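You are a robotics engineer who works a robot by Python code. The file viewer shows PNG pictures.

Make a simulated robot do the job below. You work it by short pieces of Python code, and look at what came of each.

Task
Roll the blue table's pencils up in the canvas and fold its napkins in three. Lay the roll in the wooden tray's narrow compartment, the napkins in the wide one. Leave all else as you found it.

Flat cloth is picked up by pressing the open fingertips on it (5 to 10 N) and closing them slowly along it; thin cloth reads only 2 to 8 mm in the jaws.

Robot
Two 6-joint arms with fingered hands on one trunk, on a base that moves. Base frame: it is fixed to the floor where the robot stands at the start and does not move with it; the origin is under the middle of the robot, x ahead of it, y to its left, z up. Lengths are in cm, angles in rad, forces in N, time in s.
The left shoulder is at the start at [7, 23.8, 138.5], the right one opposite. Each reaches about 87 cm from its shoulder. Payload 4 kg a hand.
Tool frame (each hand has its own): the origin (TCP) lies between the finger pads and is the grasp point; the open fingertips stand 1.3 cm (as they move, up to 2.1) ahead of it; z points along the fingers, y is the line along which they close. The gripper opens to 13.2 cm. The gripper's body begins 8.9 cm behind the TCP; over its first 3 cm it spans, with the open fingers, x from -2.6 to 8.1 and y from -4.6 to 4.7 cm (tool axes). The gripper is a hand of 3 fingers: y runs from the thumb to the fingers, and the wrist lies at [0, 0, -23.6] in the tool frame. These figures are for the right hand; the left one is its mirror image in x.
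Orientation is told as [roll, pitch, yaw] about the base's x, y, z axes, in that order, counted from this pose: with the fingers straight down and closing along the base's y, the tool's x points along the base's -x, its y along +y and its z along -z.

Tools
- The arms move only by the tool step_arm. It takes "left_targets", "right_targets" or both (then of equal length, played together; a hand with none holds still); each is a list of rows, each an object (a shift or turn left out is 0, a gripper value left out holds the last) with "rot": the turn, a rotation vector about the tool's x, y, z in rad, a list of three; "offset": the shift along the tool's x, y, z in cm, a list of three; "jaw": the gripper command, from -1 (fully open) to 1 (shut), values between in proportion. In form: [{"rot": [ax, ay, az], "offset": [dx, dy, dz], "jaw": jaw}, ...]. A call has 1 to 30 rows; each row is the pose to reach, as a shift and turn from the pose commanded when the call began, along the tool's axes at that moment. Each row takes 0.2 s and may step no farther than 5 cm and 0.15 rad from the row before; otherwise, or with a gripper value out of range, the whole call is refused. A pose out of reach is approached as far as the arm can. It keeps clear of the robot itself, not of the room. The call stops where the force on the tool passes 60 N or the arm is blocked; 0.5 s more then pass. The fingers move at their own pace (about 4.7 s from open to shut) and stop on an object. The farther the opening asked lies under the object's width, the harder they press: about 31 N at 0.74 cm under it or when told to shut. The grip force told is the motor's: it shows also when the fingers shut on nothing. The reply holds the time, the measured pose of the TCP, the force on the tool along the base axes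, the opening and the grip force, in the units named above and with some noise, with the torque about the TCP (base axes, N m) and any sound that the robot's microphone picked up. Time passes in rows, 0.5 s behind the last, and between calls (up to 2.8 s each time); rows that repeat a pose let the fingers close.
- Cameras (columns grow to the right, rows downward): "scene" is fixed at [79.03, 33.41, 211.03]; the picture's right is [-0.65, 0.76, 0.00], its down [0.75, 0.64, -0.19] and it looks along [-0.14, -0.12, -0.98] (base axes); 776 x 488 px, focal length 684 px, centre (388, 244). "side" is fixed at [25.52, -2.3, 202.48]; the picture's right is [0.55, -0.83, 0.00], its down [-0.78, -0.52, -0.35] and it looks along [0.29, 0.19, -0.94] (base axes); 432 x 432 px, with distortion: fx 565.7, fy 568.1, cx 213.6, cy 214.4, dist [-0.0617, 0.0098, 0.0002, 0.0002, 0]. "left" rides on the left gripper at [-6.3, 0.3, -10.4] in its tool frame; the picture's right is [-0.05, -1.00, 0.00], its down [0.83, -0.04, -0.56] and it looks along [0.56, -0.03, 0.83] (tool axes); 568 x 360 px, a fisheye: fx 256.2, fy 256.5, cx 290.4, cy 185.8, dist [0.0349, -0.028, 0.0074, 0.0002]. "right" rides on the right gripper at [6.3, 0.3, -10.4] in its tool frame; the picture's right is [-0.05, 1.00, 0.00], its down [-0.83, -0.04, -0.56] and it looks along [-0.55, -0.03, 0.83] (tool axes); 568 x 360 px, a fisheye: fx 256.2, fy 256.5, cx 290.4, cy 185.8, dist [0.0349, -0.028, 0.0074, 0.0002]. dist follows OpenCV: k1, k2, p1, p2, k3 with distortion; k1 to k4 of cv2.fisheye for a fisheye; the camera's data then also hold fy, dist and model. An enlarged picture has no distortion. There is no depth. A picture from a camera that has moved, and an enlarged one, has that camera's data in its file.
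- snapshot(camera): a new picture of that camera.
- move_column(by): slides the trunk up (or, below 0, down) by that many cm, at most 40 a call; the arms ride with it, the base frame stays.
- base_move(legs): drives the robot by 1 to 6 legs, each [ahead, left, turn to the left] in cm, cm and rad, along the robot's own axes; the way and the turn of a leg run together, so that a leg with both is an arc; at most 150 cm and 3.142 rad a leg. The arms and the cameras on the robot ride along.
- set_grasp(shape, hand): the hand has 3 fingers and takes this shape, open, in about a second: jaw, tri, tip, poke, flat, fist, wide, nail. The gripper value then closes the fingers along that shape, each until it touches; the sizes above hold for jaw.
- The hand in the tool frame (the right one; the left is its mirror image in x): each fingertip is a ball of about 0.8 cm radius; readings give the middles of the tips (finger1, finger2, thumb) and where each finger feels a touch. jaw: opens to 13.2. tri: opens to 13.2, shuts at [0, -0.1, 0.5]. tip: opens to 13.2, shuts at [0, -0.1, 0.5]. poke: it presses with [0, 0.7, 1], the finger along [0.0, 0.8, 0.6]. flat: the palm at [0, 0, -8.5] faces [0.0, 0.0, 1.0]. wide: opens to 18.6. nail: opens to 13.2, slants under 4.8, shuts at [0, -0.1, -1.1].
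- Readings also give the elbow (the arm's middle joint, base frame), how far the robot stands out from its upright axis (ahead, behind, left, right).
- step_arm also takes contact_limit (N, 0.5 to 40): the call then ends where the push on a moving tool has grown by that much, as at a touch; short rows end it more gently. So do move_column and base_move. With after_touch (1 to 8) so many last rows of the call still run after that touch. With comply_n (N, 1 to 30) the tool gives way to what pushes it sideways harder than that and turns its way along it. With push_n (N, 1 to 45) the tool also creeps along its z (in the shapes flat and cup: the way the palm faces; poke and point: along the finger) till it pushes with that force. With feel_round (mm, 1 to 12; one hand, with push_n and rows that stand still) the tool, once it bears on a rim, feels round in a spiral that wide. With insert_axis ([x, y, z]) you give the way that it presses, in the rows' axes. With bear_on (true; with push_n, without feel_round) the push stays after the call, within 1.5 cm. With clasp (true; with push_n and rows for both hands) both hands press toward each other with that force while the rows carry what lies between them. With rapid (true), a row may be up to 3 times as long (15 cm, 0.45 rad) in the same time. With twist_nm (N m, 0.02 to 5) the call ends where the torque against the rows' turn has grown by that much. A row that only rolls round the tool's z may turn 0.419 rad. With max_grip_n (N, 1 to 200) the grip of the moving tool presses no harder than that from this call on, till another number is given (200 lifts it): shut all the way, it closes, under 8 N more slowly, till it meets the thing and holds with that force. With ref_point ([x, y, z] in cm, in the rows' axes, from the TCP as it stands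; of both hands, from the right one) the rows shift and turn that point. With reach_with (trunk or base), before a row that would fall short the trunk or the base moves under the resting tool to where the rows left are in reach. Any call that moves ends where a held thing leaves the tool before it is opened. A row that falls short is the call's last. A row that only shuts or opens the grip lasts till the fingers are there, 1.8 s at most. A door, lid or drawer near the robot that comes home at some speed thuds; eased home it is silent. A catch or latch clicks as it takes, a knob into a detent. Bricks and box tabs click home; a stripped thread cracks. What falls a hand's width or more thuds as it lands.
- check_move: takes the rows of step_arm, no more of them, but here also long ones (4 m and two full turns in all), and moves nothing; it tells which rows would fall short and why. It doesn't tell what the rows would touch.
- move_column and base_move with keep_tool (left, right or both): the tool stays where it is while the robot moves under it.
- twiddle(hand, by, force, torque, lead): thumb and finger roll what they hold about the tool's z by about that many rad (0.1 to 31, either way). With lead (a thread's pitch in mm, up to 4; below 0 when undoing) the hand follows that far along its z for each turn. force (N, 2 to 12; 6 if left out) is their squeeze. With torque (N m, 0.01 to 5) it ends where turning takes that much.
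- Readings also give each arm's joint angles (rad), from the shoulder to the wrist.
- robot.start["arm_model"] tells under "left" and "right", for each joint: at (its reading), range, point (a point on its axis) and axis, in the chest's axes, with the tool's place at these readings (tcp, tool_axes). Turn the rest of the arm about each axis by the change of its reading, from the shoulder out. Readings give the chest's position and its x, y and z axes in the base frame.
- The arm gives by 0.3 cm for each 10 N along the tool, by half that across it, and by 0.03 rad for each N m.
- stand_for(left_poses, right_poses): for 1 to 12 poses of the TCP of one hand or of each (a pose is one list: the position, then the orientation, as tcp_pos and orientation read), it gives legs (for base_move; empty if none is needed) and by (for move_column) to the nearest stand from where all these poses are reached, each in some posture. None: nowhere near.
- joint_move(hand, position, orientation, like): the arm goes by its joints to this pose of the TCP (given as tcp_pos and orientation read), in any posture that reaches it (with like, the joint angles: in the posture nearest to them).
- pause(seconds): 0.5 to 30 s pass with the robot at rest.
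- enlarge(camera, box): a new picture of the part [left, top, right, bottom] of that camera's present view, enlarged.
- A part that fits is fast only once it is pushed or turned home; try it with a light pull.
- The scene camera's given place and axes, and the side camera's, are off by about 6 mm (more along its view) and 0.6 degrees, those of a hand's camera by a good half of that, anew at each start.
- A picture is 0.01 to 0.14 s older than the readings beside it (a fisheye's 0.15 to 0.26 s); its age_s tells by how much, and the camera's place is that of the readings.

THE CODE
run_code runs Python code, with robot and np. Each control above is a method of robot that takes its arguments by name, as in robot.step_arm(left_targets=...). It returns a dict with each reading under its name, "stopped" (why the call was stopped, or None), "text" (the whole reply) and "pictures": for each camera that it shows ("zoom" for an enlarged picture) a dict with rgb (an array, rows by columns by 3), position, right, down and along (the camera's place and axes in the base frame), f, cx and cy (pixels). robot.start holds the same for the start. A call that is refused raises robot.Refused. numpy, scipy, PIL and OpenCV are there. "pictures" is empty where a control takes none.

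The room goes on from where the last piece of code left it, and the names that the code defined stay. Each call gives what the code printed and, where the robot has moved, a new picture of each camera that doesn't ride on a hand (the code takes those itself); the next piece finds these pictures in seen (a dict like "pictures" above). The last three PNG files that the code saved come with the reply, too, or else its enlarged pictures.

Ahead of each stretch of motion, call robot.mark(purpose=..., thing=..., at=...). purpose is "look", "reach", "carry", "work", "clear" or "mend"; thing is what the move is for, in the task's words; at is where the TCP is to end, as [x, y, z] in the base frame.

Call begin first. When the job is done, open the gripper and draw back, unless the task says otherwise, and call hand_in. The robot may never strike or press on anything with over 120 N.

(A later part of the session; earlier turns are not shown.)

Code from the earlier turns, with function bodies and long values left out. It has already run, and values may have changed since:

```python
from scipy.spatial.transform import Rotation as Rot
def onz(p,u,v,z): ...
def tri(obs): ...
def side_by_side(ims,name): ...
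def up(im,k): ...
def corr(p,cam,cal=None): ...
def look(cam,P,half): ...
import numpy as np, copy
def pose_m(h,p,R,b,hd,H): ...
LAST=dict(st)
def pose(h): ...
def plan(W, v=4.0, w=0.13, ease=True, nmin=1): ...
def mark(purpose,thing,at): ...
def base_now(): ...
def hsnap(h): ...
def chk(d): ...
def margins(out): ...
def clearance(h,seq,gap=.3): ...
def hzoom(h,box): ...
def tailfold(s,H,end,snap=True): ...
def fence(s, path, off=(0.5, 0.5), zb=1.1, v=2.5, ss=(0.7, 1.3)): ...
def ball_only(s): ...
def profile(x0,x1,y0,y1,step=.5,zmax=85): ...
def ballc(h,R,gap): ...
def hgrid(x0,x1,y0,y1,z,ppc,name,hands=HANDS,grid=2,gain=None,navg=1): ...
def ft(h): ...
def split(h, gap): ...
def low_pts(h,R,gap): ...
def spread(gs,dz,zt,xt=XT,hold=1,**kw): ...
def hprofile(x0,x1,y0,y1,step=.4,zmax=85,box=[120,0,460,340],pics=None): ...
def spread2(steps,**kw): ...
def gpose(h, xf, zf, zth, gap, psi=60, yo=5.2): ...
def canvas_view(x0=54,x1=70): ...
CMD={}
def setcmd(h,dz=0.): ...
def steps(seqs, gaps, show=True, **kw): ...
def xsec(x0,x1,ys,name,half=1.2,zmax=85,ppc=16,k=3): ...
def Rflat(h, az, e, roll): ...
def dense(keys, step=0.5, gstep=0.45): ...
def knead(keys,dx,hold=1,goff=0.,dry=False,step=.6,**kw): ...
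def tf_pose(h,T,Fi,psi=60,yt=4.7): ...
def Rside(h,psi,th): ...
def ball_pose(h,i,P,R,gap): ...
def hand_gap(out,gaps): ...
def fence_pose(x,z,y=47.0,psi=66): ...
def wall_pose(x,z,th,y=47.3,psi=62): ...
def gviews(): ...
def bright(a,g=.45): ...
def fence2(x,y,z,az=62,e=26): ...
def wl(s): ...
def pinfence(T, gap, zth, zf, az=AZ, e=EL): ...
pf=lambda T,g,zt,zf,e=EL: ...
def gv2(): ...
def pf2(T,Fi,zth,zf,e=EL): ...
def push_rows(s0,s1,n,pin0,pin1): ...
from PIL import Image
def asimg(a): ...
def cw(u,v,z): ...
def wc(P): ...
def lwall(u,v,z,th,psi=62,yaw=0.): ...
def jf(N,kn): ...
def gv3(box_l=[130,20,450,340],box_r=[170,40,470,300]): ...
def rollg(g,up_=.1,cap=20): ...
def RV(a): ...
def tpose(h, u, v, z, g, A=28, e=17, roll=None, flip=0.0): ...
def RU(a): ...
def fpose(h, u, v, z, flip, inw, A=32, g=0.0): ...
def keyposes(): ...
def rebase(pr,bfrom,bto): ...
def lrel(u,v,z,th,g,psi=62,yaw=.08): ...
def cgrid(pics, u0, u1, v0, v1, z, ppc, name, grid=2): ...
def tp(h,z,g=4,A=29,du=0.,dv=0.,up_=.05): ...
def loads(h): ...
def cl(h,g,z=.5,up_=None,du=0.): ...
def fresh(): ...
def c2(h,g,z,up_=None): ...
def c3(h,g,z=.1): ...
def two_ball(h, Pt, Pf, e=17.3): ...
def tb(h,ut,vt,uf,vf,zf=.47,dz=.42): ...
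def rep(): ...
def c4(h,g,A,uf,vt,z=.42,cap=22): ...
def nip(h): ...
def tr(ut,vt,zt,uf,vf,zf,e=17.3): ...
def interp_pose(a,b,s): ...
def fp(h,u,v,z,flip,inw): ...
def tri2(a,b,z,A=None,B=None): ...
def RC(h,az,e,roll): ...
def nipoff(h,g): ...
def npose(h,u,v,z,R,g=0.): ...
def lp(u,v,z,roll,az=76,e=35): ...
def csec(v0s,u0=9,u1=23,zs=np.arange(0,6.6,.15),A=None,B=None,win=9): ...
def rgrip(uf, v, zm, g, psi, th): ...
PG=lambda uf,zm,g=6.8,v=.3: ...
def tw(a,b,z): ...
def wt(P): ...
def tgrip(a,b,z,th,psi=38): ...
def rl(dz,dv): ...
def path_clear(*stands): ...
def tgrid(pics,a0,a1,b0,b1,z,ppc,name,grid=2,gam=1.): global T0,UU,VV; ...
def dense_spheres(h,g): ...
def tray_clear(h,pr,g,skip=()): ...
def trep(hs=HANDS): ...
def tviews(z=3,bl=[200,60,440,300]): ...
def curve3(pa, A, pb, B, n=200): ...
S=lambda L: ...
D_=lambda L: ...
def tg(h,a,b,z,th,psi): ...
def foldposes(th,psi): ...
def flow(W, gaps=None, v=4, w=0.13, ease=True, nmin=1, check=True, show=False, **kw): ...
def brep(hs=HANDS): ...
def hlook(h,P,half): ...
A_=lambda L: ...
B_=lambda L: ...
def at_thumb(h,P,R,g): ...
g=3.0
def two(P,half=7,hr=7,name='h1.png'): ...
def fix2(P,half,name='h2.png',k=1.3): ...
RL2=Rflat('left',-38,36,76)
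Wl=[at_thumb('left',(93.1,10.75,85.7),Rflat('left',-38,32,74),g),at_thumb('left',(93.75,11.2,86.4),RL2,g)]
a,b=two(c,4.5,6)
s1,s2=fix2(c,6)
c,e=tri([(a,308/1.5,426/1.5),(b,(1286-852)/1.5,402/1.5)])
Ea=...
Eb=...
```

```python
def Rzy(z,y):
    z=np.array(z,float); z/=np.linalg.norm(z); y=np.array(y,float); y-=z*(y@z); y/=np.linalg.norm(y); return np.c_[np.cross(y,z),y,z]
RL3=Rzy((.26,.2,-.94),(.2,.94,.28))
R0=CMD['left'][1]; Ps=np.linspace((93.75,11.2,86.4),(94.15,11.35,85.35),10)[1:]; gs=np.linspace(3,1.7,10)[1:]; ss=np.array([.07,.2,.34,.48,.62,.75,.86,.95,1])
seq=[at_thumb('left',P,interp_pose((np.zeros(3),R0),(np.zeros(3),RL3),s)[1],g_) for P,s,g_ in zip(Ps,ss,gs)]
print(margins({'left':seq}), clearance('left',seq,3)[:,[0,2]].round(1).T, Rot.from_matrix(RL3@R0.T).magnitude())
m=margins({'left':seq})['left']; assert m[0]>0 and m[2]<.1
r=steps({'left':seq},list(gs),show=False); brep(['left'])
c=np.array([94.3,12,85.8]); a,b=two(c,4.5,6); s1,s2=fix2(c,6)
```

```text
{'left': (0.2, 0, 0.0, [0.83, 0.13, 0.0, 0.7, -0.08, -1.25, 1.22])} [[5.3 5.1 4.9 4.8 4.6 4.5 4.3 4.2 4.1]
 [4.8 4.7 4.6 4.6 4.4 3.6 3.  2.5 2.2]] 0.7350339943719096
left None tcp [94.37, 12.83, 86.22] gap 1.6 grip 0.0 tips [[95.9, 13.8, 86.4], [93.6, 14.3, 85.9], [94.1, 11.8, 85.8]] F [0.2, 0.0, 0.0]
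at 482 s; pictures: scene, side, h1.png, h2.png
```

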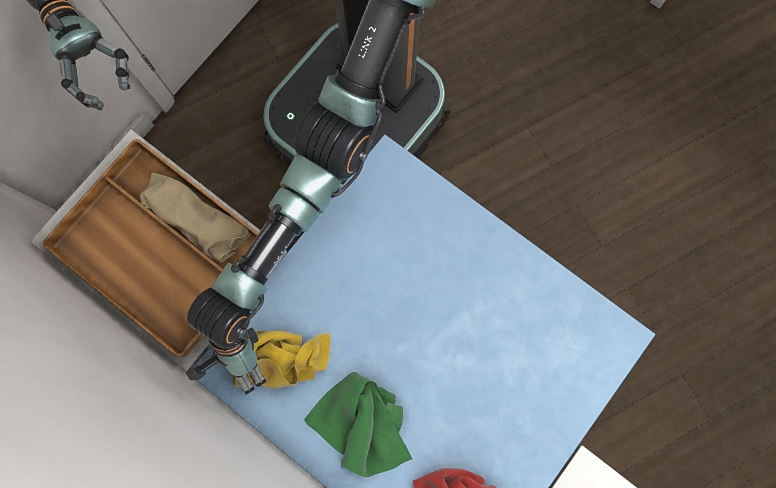

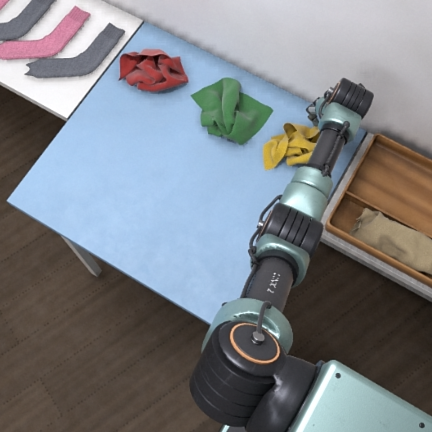

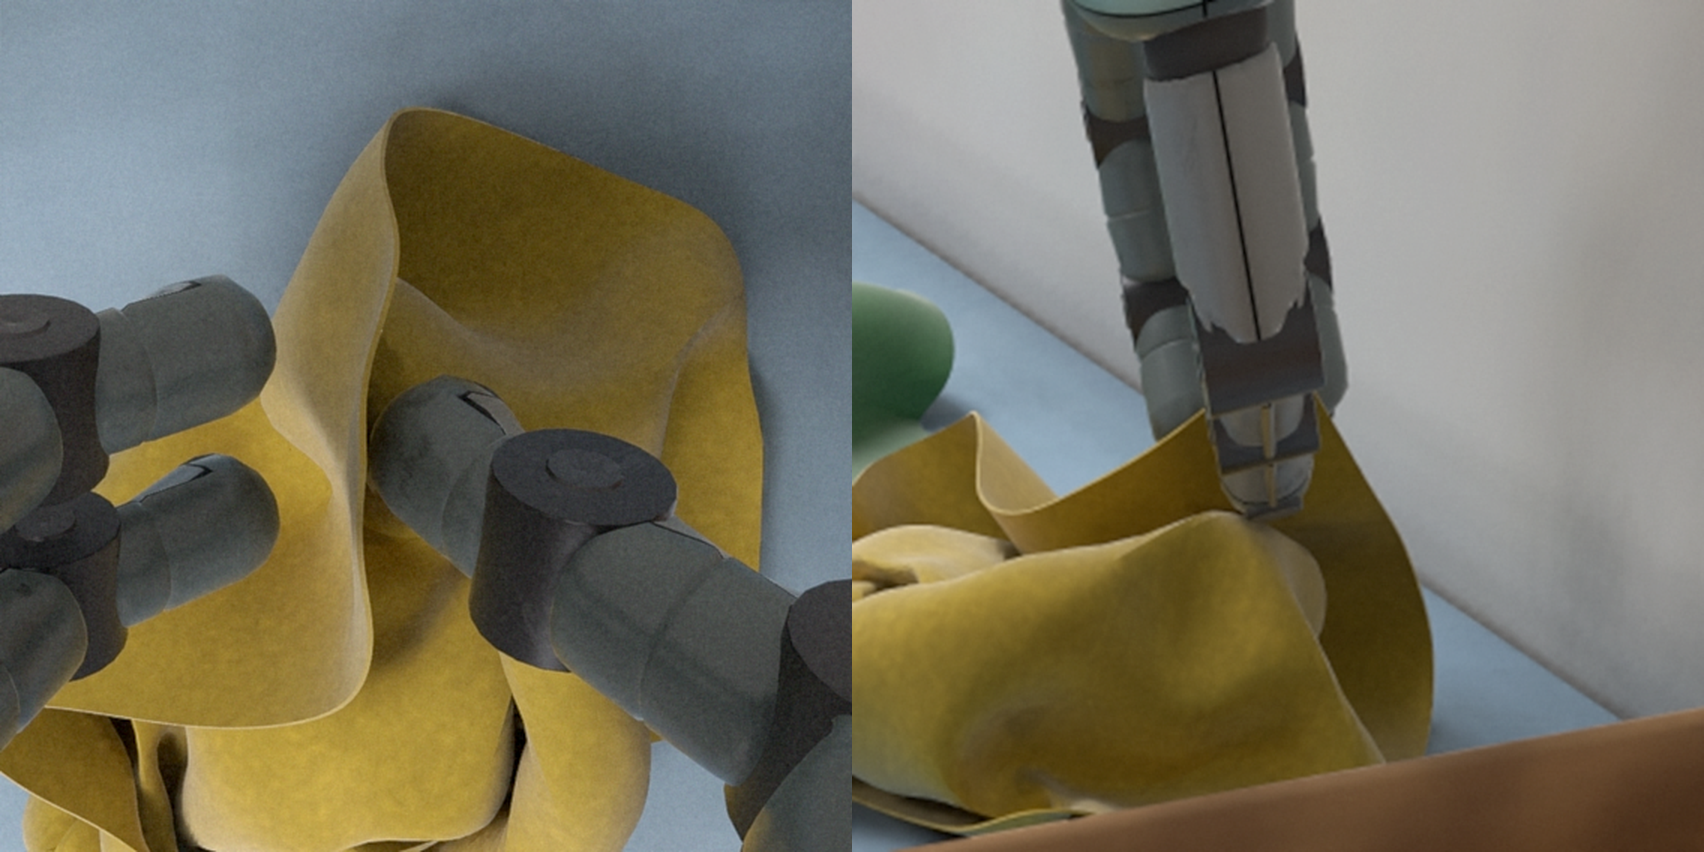

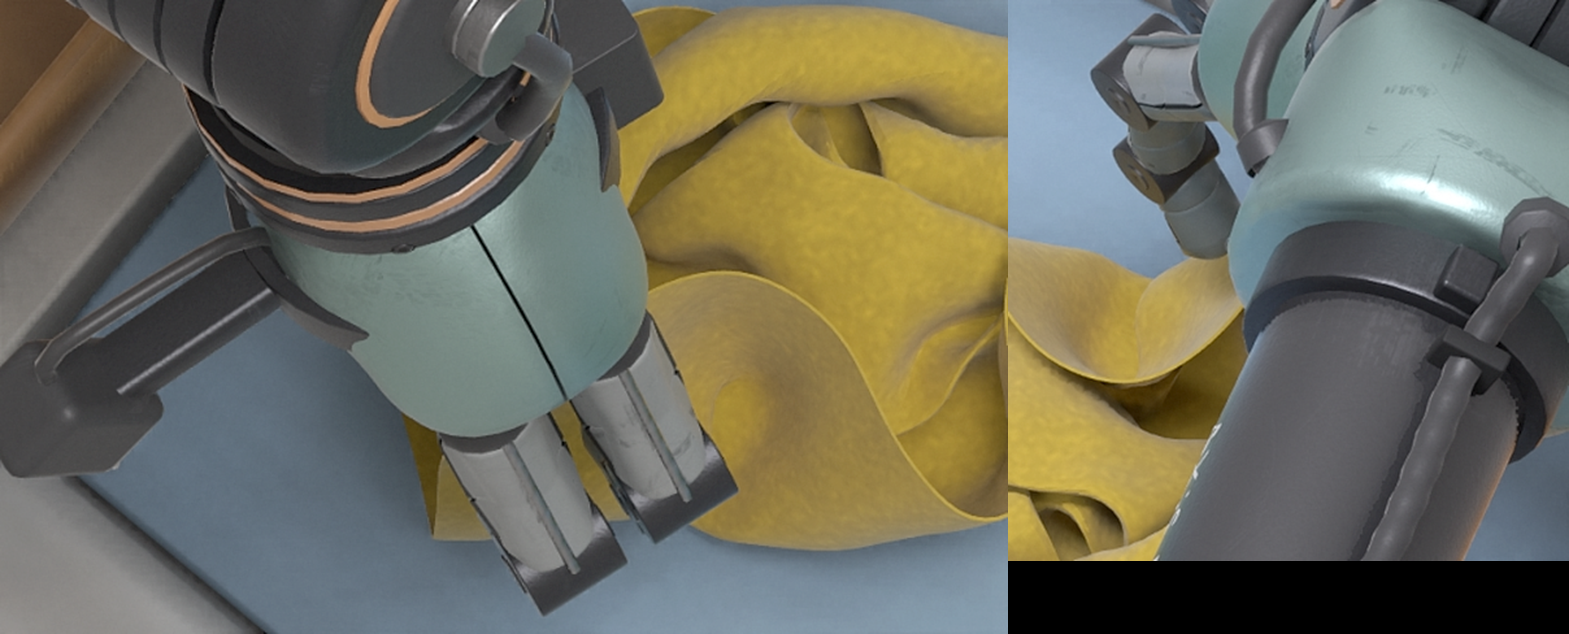

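```python
p,R=CMD['left']; print(p,pose('left')[0],LAST['chest position'])
q=p-R[:,1]*.45+R[:,2]*.15
r=steps({'left':[((p+q)/2,R),(q,R),(q,R),(q,R),(q,R),(q,R)]},[0]*6,show=False,max_grip_n=200); brep(['left']); print(LAST['left_fingertips'],LAST['chest position'])
a,b=two(c,4.5,6)
```

```text
[94.39  12.87  86.185] [94.37 12.83 86.22] [26.0, -25.38, 131.52]
left None tcp [94.34, 12.43, 85.93] gap 0.0 grip 30.9 tips [[95.6, 12.3, 85.7], [93.4, 13.3, 85.2], [94.5, 12.0, 85.3]] F [0.3, 0.2, -0.4]
[[-1.17, 0.11, 0.53], [1.26, 0.42, 0.59], [-0.08, -0.52, 0.55]] [26.0, -25.38, 131.52]
at 485 s; pictures: scene, side, h1.png
```

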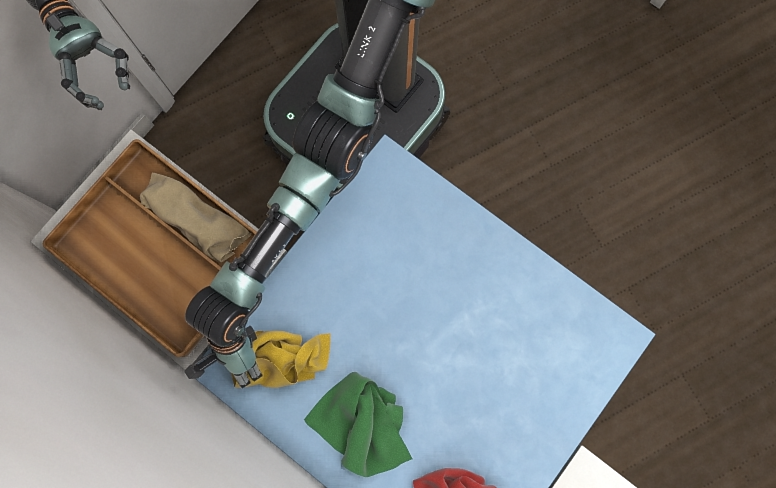

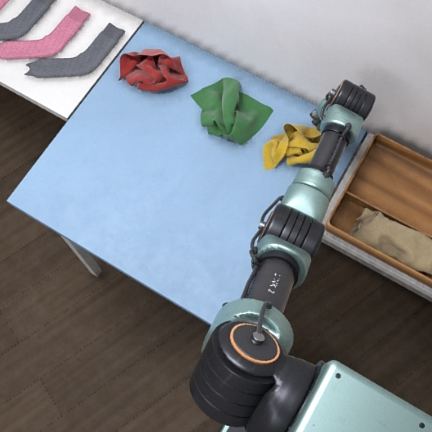

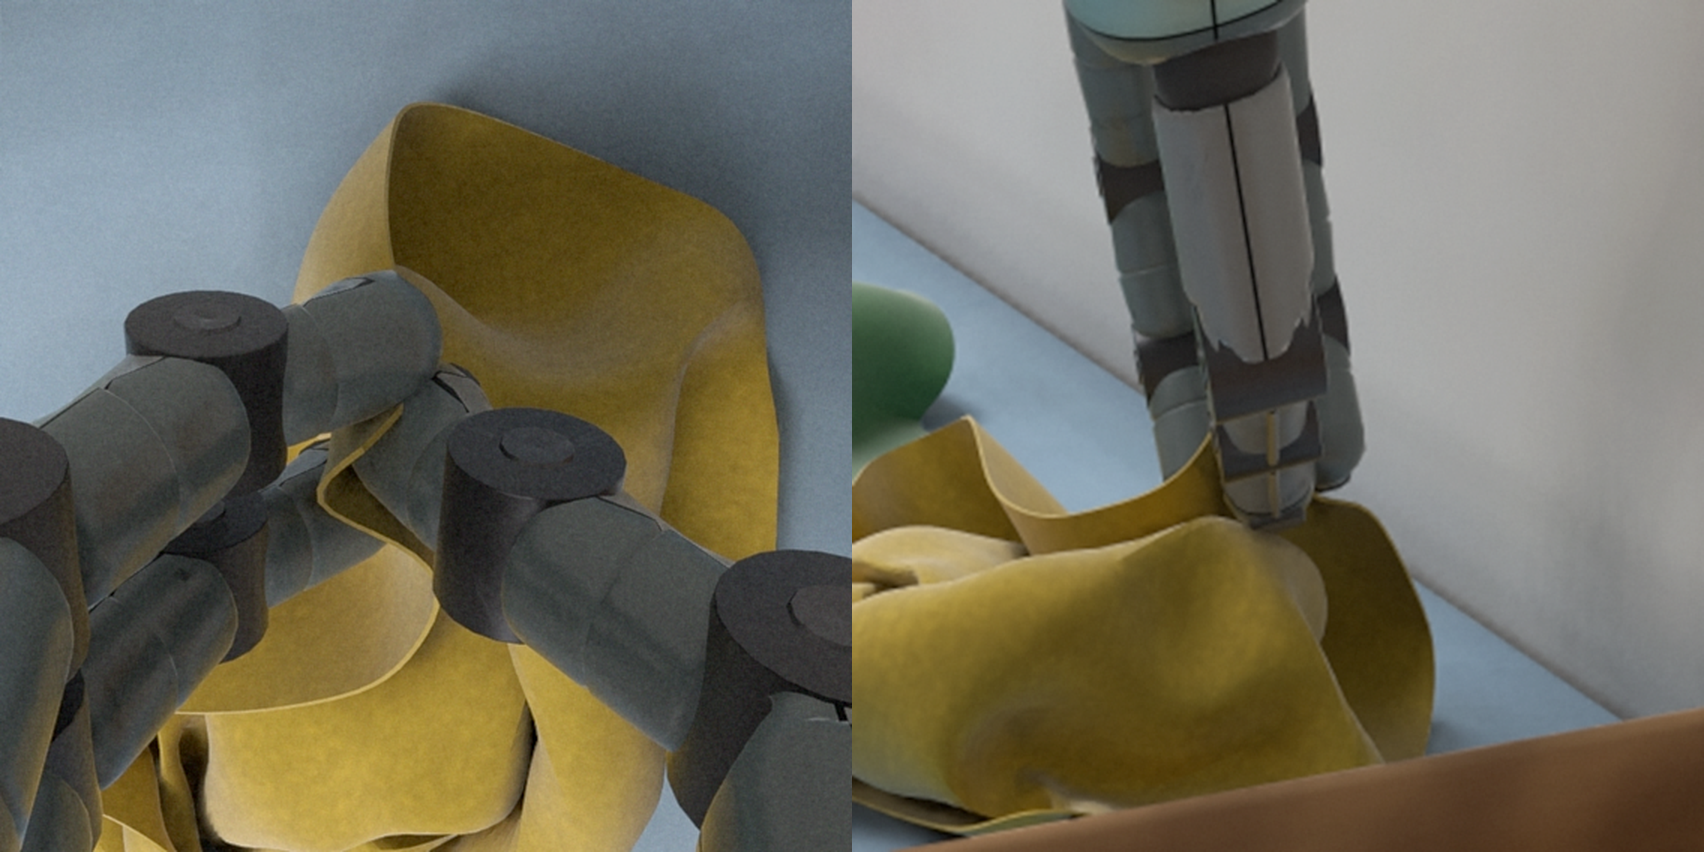

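```python
HP=(np.array([68.,-15,115]),Rflat('left',90,25,0))
p,R=CMD['left']
Wl=[(np.array([90.,13,95]),interp_pose((p,R),HP,.2)[1]),(np.array([80.,13,108]),interp_pose((p,R),HP,.6)[1]),(np.array([70.,6,115]),interp_pose((p,R),HP,.9)[1]),HP]
out,kn=plan({'left':[CMD['left']]+Wl},3.2,.1); print(len(out['left']),kn,margins(out),clearance('left',out['left'])[:,2].min())
print([round(pose_m('left',*x,base_now()[:2],base_now()[2],131.5),2) for x in out['left']])
print(chk(out)['text'][:300])
```

```text
23 [ 3 10 15 22] {'left': (0.25, 22, 0.02, [0.34, 0.34, 0.0, 2.07, 1.6, -1.75, 0.8])} 3.1359412366572146
[np.float64(0.37), np.float64(0.47), np.float64(0.52), np.float64(0.51), np.float64(0.46), np.float64(0.42), np.float64(0.38), np.float64(0.36), np.float64(0.34), np.float64(0.32), np.float64(0.29), np.float64(0.28), np.float64(0.28), np.float64(0.29), np.float64(0.3), np.float64(0.28), np.float64(0.3), np.float64(0.32), np.float64(0.32), np.float64(0.31), np.float64(0.28), np.float64(0.23), np.float64(0.21)]
every row is in reach
left fingertips at the last pose, as now bent (base frame): [[67.9, -15.9, 115.9], [68.2, -15.0, 113.7], [67.2, -15.4, 114.8]]
at 488 s; pictures: scene, side
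```

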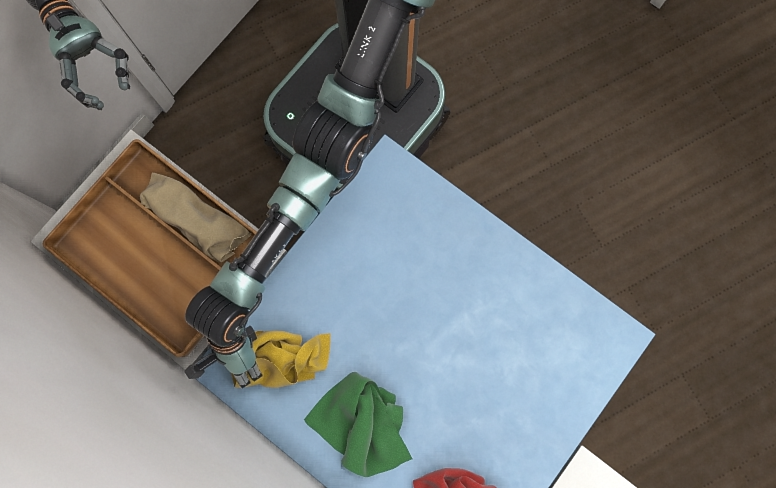

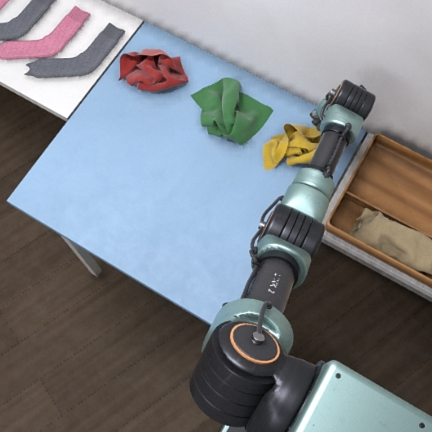

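```python
HP=(np.array([68.,-15,115]),Rflat('left',90,33,0))
Wl=[(np.array([90.,13,95]),interp_pose((p,R),HP,.2)[1]),(np.array([80.,13,109]),interp_pose((p,R),HP,.6)[1]),(np.array([69.,7,116]),interp_pose((p,R),HP,.9)[1]),HP]
RW=(np.array([66.,-36,93]),Rflat('right',85,0,0))
Wr=[interp_pose(CMD['right'],RW,s) for s in (.15,.45,.75,1)]
mark('carry','yellow napkin',HP[0])
r=flow({'left':Wl,'right':Wr},{'left':0,'right':4.},v=3.0,w=.1)
def hangviews(P=(68,-16,92),half=20):
    r_=hsnap('right'); l_=hsnap('left'); s1=look('scene',np.array(P,float),half)
    side_by_side([up(bright(r_['rgb'],.8),1.7),up(bright(l_['rgb'],.8),1.7)],'h1.png'); Image.fromarray(up(bright(s1['rgb'],.8),1.5)).save('h2.png'); return r_,l_,s1
r_,l_,s1=hangviews()
```

```text
24 rows {'left': (0.09, 23, 0.01), 'right': (0.48, 23, 0.01)}
left None tcp [67.97, -15.06, 115.06] gap 0.0 grip 31.5 tips [[67.9, -16.1, 115.8], [68.4, -15.0, 113.7], [67.6, -15.4, 114.9]] F [-1.1, -0.3, -0.2]
right None tcp [65.97, -36.0, 92.99] gap 3.97 grip 0.0 tips [[68.8, -35.7, 94.2], [68.8, -35.8, 91.7], [63.1, -35.4, 93.0]] F [-0.4, 0.7, 0.2]
at 493 s; pictures: scene, side, h1.png, h2.png
```

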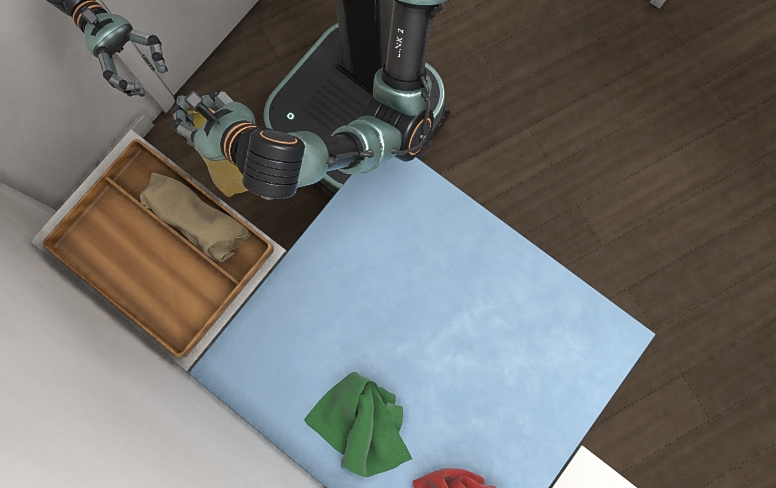

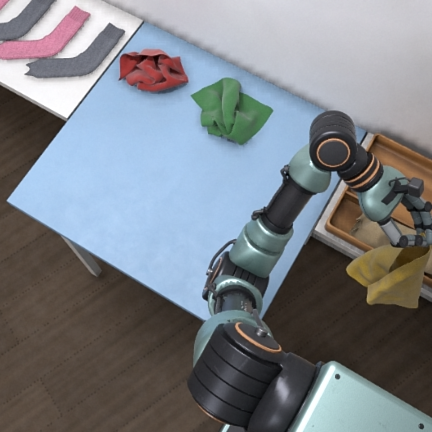

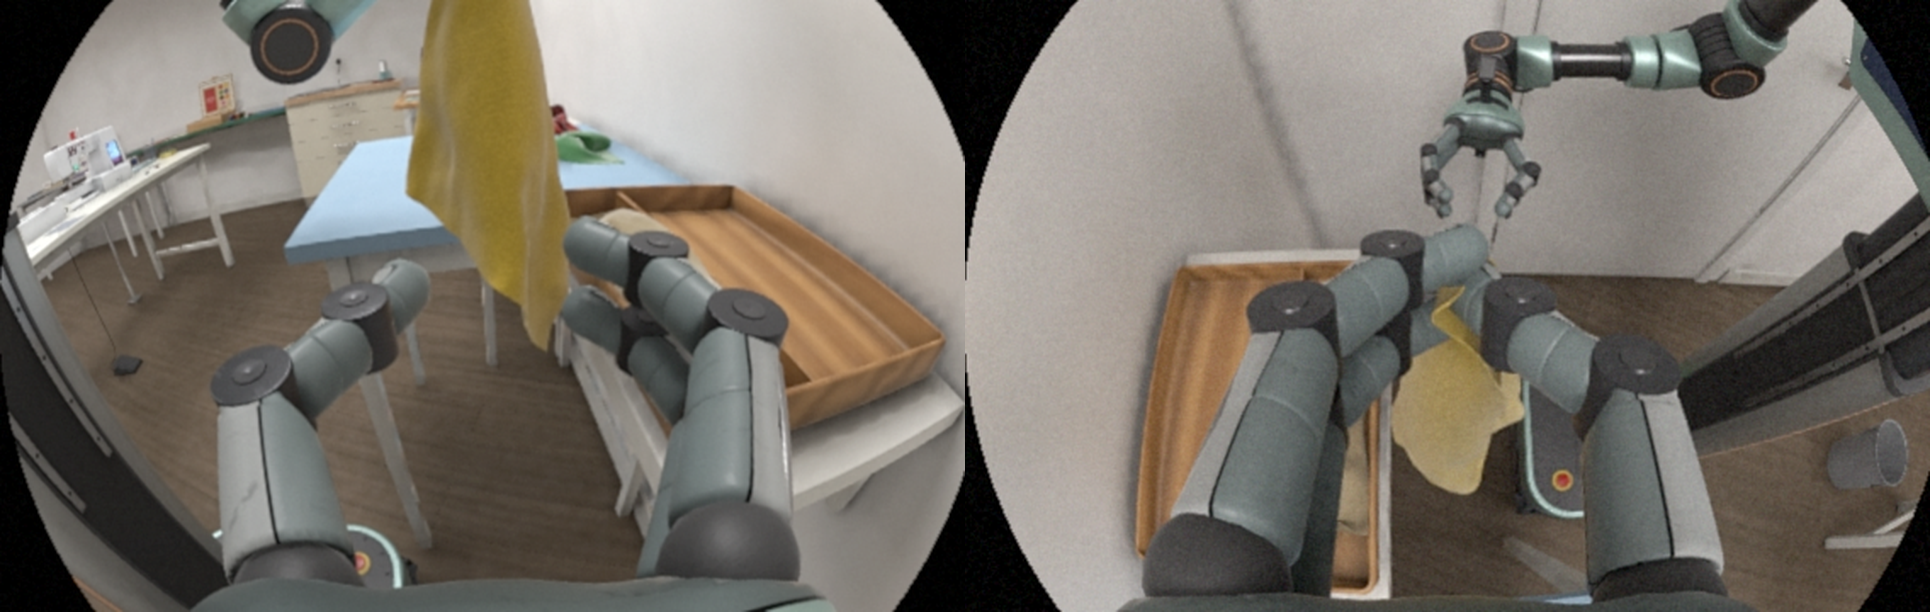

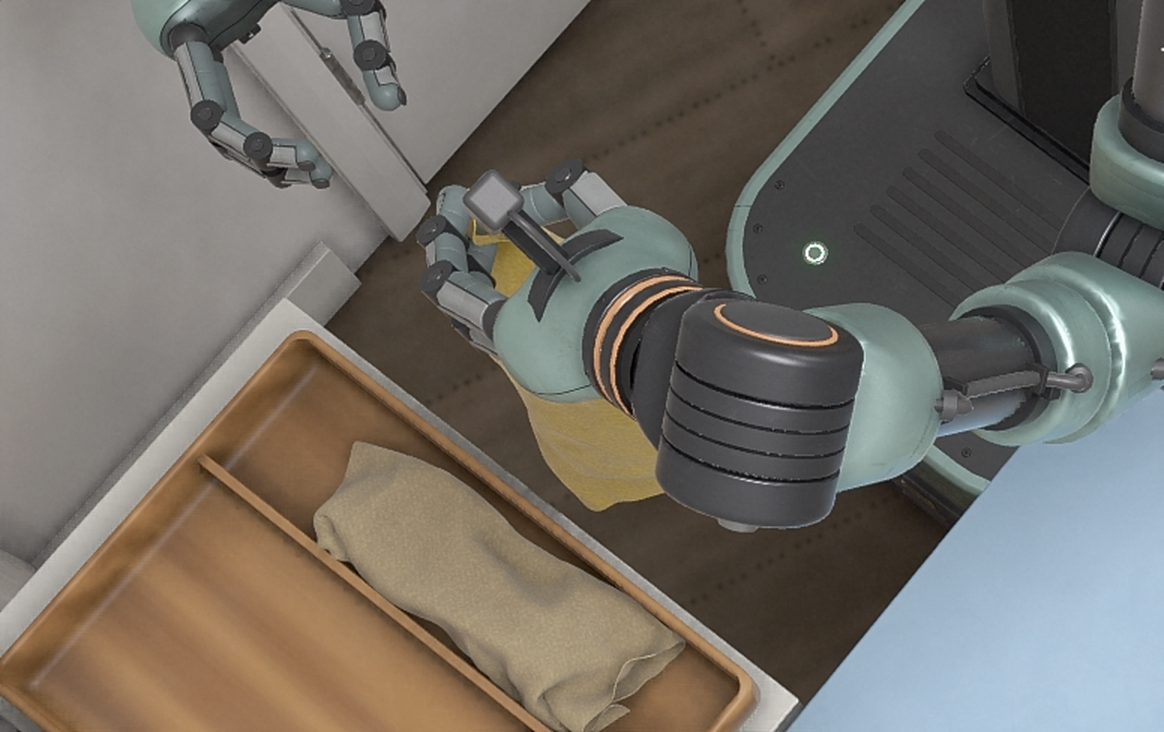

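```python
s2=corr(robot.enlarge(camera='side',box=[322,215,432,325])['pictures']['zoom'],'side'); b=hzoom('right',[190,0,390,215]); a=hzoom('left',[225,150,365,300])
print(s2['rgb'].shape,b['rgb'].shape,a['rgb'].shape)
side_by_side([up(bright(s2['rgb'],.75),1.6),up(bright(b['rgb'],.8),1.3),up(bright(a['rgb'],.9),1.)],'h1.png')
```

```text
(432, 432, 3) (568, 568, 3) (568, 568, 3)
at 496 s; pictures: h1.png
```

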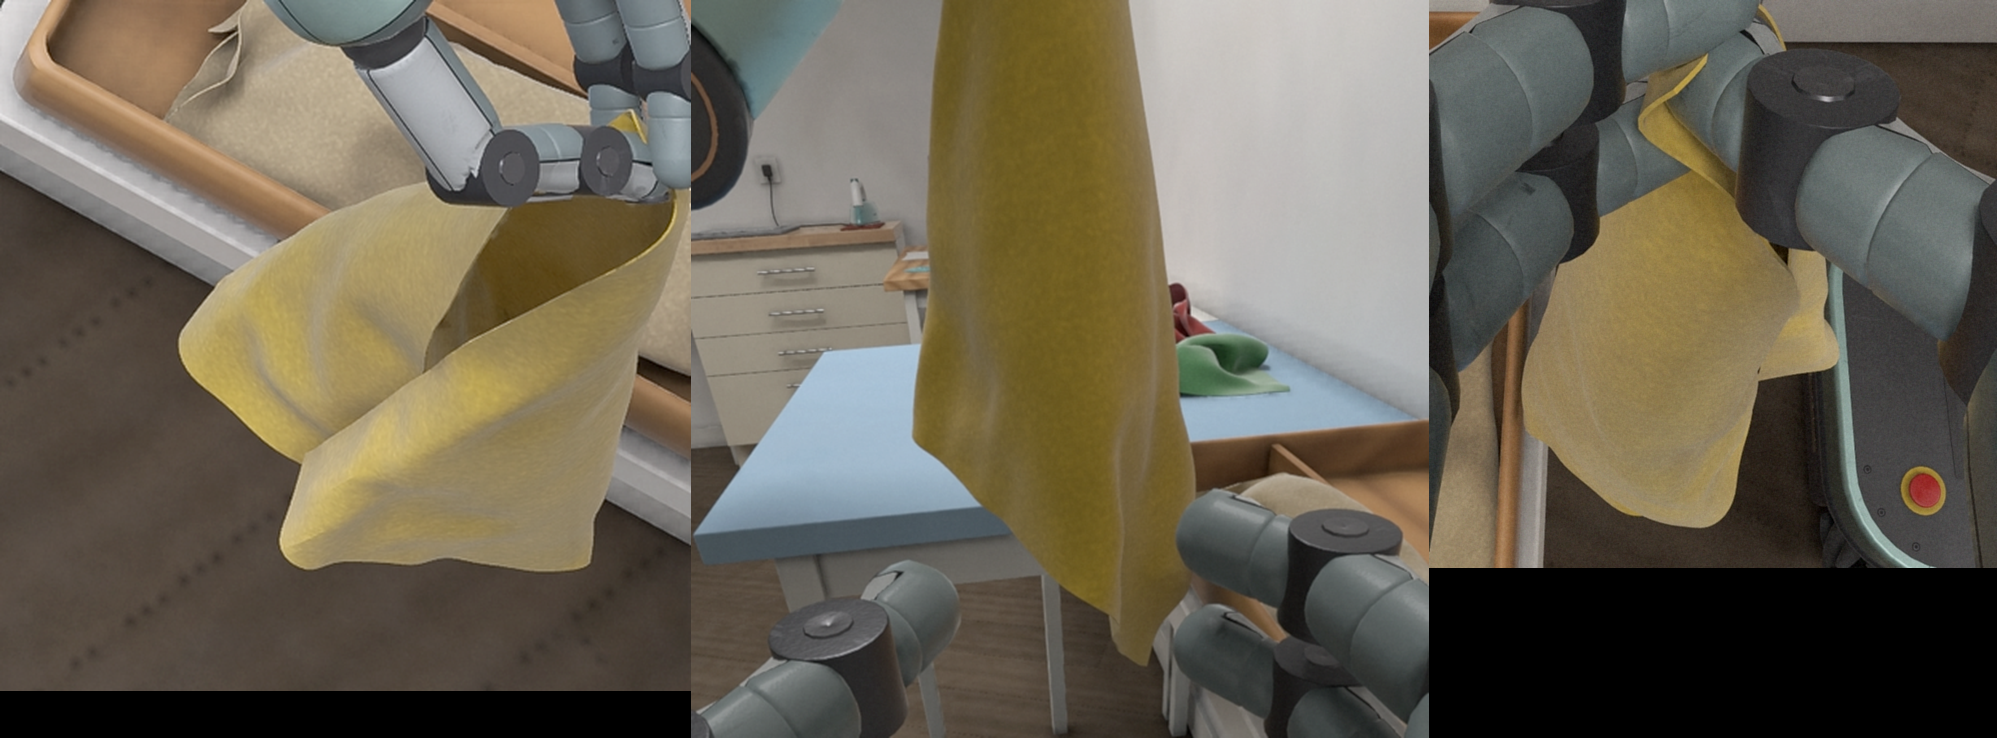

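```python
S2=lambda x,y:(s2,x/1.6,y/1.6); BR=lambda x,y:(b,(x-691)/1.3,y/1.3); AL=lambda x,y:(a,x-1429,y)
print('A',tri([S2(303,460),AL(1760,379)]))
print('bendA',tri([S2(290,560),AL(1834,363),BR(914,437)]))
print('bendB',tri([S2(182,350),AL(1640,517)]),tri([S2(290,455),AL(1722,520)]))
print('far corner',onz(b,(1146-691)/1.3,665/1.3,77))
print('r bend',tri([S2(588,565),BR(1000,517)]))
# reachable left poses
res=[]
for x in (66,70):
  for y in (-18,-14,-10):
    for z in (108,114):
      for az in (0,15,30,45,60):
        row=[round(float(pose_m('left',(x,y,z),Rflat('left',az,e,0),base_now()[:2],base_now()[2],131.5)),2) for e in (20,35,50,65,80)]
        if max(row)>0: print(x,y,z,az,row)
for y in (-16,-20,-24):
    print('R',y,[[round(float(pose_m('right',(68,y,z),Rflat('right',az,e,0),base_now()[:2],base_now()[2],131.5)),2) for az in (30,45,60,75,90)] for z,e in [(82,0),(88,0),(82,20)]])
```

```text
A (array([ 64.136, -14.413,  90.475]), [0.02, 0.02])
bendA (array([ 61.045, -15.366,  90.44 ]), [0.23, 0.27, 0.11])
bendB (array([68.615, -9.647, 81.047]), [0.26, 0.26]) (array([ 64.904, -11.705,  89.657]), [2.41, 2.41])
far corner [ 71.481 -15.33   77.   ]
r bend (array([ 65.311, -23.822,  90.302]), [0.82, 0.82])
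66 -18 108 45 [0.01, -0.25, -0.54, -0.71, -0.72]
66 -18 108 60 [0.29, 0.11, -0.2, -0.46, -0.63]
66 -18 114 60 [0.19, 0.1, -0.29, -0.43, -0.55]
66 -14 108 45 [0.16, 0.11, -0.11, -0.36, -0.48]
66 -14 108 60 [0.31, 0.25, -0.03, -0.33, -0.4]
66 -14 114 45 [0.05, 0.05, -0.25, -0.44, -0.48]
66 -14 114 60 [0.21, 0.19, -0.2, -0.52, -0.54]
66 -10 108 30 [0.07, 0.02, -0.05, -0.24, -0.36]
66 -10 108 45 [0.19, 0.13, 0.1, -0.3, -0.42]
66 -10 108 60 [0.35, 0.28, 0.13, -0.32, -0.47]
66 -10 114 45 [0.08, 0.07, -0.1, -0.5, -0.6]
66 -10 114 60 [0.26, 0.23, -0.02, -0.49, -0.64]
70 -18 108 45 [0.03, -0.16, -0.37, -0.48, -0.5]
70 -18 108 60 [0.27, 0.11, -0.12, -0.31, -0.43]
70 -18 114 60 [0.29, 0.11, -0.21, -0.38, -0.42]
70 -14 108 45 [0.27, 0.19, -0.05, -0.23, -0.31]
70 -14 108 60 [0.43, 0.37, 0.01, -0.27, -0.35]
70 -14 114 45 [0.17, 0.18, -0.17, -0.38, -0.46]
70 -14 114 60 [0.34, 0.3, -0.15, -0.43, -0.51]
70 -10 108 30 [0.17, 0.14, -0.01, -0.18, -0.34]
70 -10 108 45 [0.3, 0.25, 0.11, -0.23, -0.38]
70 -10 108 60 [0.47, 0.41, 0.11, -0.26, -0.41]
70 -10 114 30 [0.06, 0.08, -0.14, -0.38, -0.5]
70 -10 114 45 [0.2, 0.2, -0.08, -0.41, -0.54]
70 -10 114 60 [0.38, 0.36, -0.04, -0.41, -0.56]
R -16 [[-0.28, -0.17, -0.08, -0.01, 0.03], [-0.38, -0.25, -0.13, -0.05, -0.0], [-0.43, -0.3, -0.18, -0.09, -0.04]]
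R -20 [[-0.21, -0.1, -0.0, 0.06, 0.09], [-0.3, -0.16, -0.04, 0.04, 0.08], [-0.34, -0.2, -0.08, 0.0, 0.04]]
R -24 [[-0.13, -0.01, 0.08, 0.14, 0.16], [-0.2, -0.05, 0.06, 0.13, 0.16], [-0.24, -0.1, 0.02, 0.1, 0.13]]
at 496 s; pictures: none, as the robot has not moved
```

```python
HP2=(np.array([67.,-19,116]),Rflat('left',70,33,-50))
RW2=(np.array([59.,-34,87]),Rflat('right',62,-20,50))
out,kn=plan({'left':[CMD['left'],HP2],'right':[CMD['right'],RW2]},2.5,.1); print(len(out['left']),margins(out))
print(RW2[0]-23.6*RW2[1][:,2]); print(chk(out)['text'][:300])
for P in [(62,-25,90),(62,-22,92),(60,-25,88)]: print(P,[round(float(pose_m('right',P,Rflat('right',az,-20,0),base_now()[:2],base_now()[2],131.5)),2) for az in (45,55,65,75,90)])
```

```text
12 {'left': (0.05, 11, 0.01, [0.29, 0.01, 0.0, 2.4, 1.04, -1.95, 1.98]), 'right': (0.28, 11, 0.0, [-0.35, 0.12, 0.0, 1.26, 2.28, -1.44, -1.66])}
[ 48.589 -53.581  78.928]
every row is in reach
left fingertips at the last pose, as now bent (base frame): [[68.1, -19.5, 116.4], [66.4, -19.3, 114.7], [66.9, -19.6, 116.0]]
right fingertips at the last pose, as now bent (base frame): [[59.5, -34.9, 89.9], [61.4, -35.3, 88.4], [57.9, -32.2, 85.0]]
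(62, -25, 90) [-0.03, 0.04, 0.09, 0.12, 0.14]
(62, -22, 92) [-0.11, -0.04, 0.01, 0.05, 0.08]
(60, -25, 88) [-0.02, 0.04, 0.09, 0.12, 0.14]
at 499 s; pictures: scene, side
```

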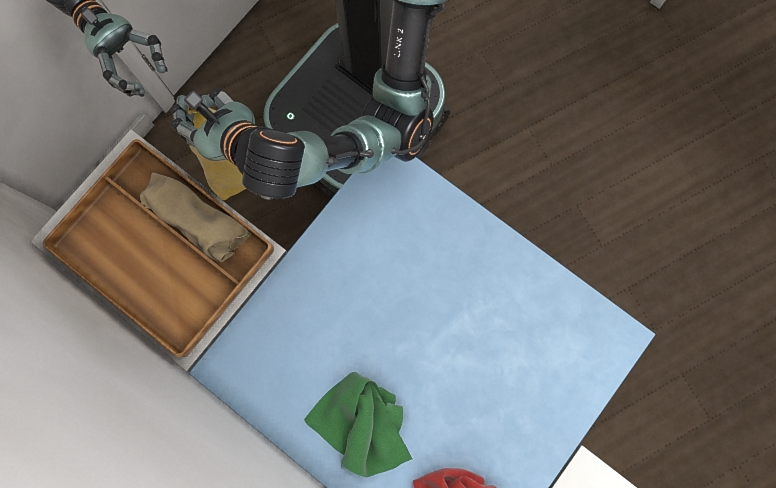

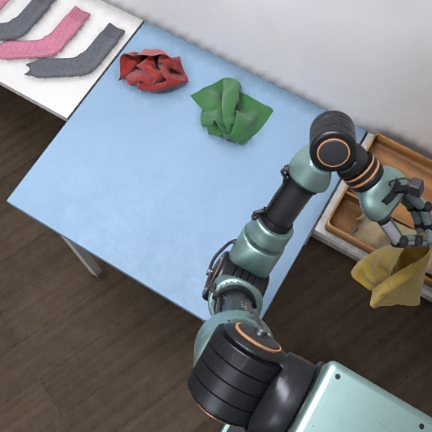

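```python
HP2=(np.array([67.5,-18.5,115.5]),Rflat('left',70,33,-55))
mark('work','yellow napkin',HP2[0])
r=flow({'left':[HP2]},{'left':0},v=2,w=.1)
def hang3(name='h1.png'):
    s2=corr(robot.enlarge(camera='side',box=[322,215,432,325])['pictures']['zoom'],'side'); b=hzoom('right',[170,0,400,230]); s1=look('scene',np.array([66,-20,95.]),14)
    side_by_side([up(bright(s2['rgb'],.75),1.4),up(bright(b['rgb'],.8),1.3),up(bright(s1['rgb'][:,144:632],.8),1.3)],name); return s2,b,s1
s2,b,s1=hang3(); Image.fromarray(up(bright(hsnap('left')['rgb'],.9),1.7)).save('h2.png')
```

```text
13 rows {'left': (0.09, 12, 0.02)}
left None tcp [67.43, -18.59, 115.5] gap 0.0 grip 31.0 tips [[68.6, -19.0, 115.9], [66.8, -18.9, 114.3], [67.4, -19.1, 115.5]] F [-0.7, -0.6, -0.3]
at 503 s; pictures: scene, side, h1.png, h2.png
```

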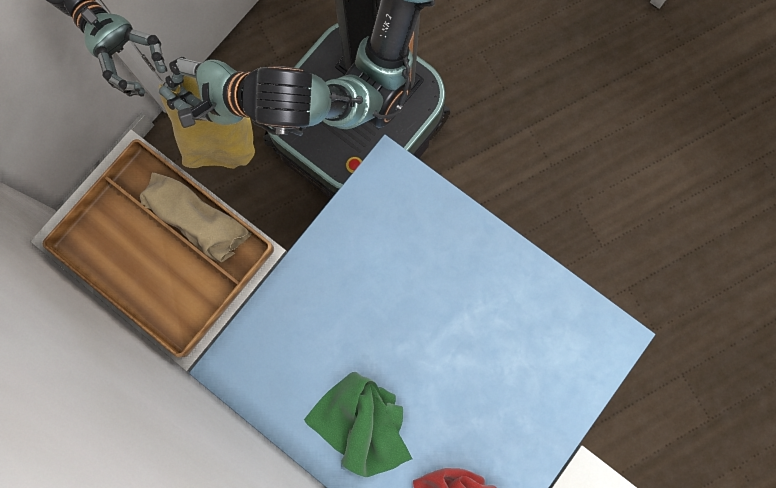

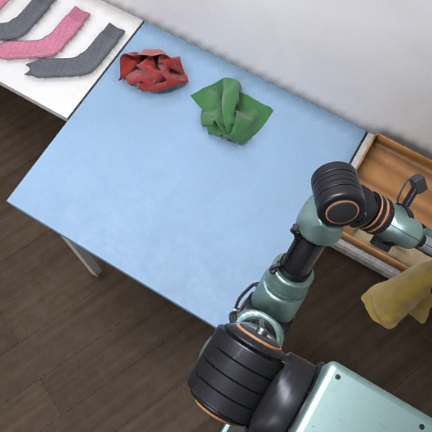

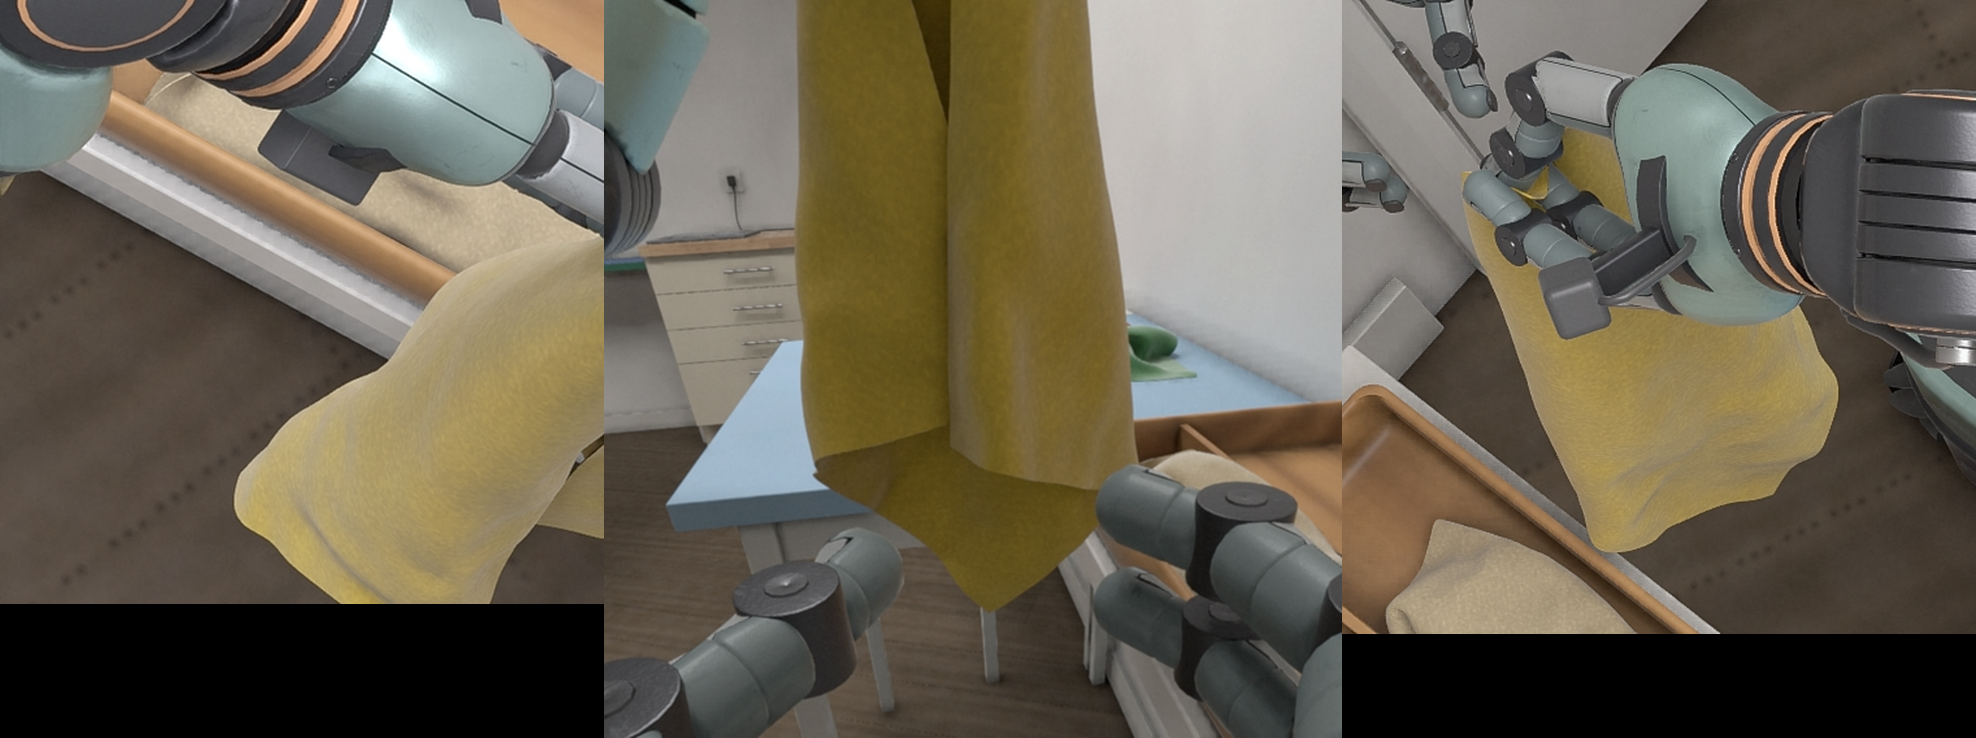

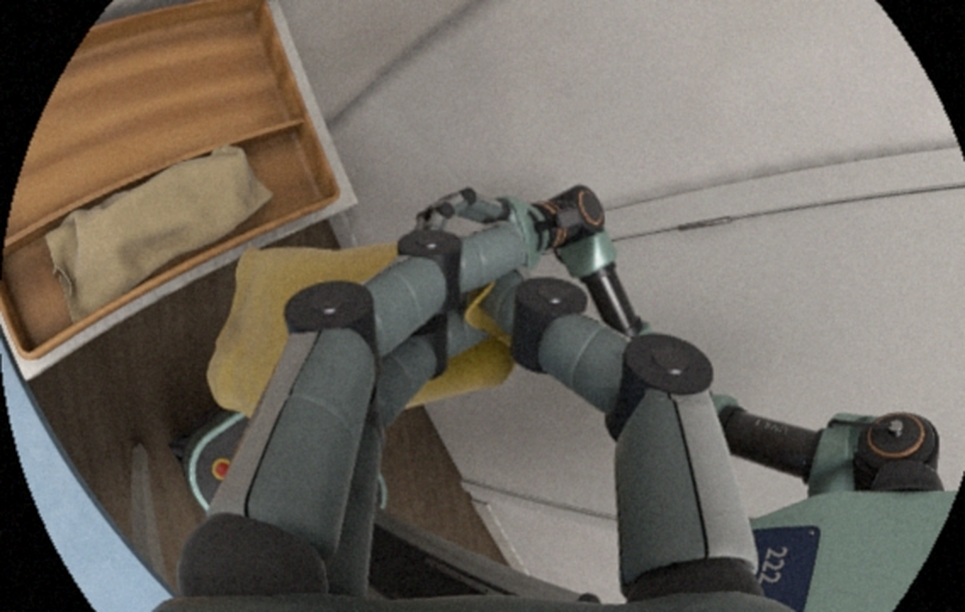

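```python
def hang4(box=[342,250,432,350],rb=[200,20,390,210],P=(66,-21,92),lb=None):
    s2=corr(robot.enlarge(camera='side',box=box)['pictures']['zoom'],'side'); b=hzoom('right',rb); s1=look('scene',np.array(P,float),12)
    side_by_side([up(bright(s2['rgb'],.7),1.5),up(bright(b['rgb'],.7),1.5)],'h1.png'); 
    a=hzoom('left',lb or [110,110,330,270]); side_by_side([up(bright(s1['rgb'],.8),1.3),up(bright(a['rgb'],.9),1.3)],'h2.png'); return s2,b,s1,a
s2,b,s1,a=hang4()
```

```text
at 507 s; pictures: h1.png, h2.png
```

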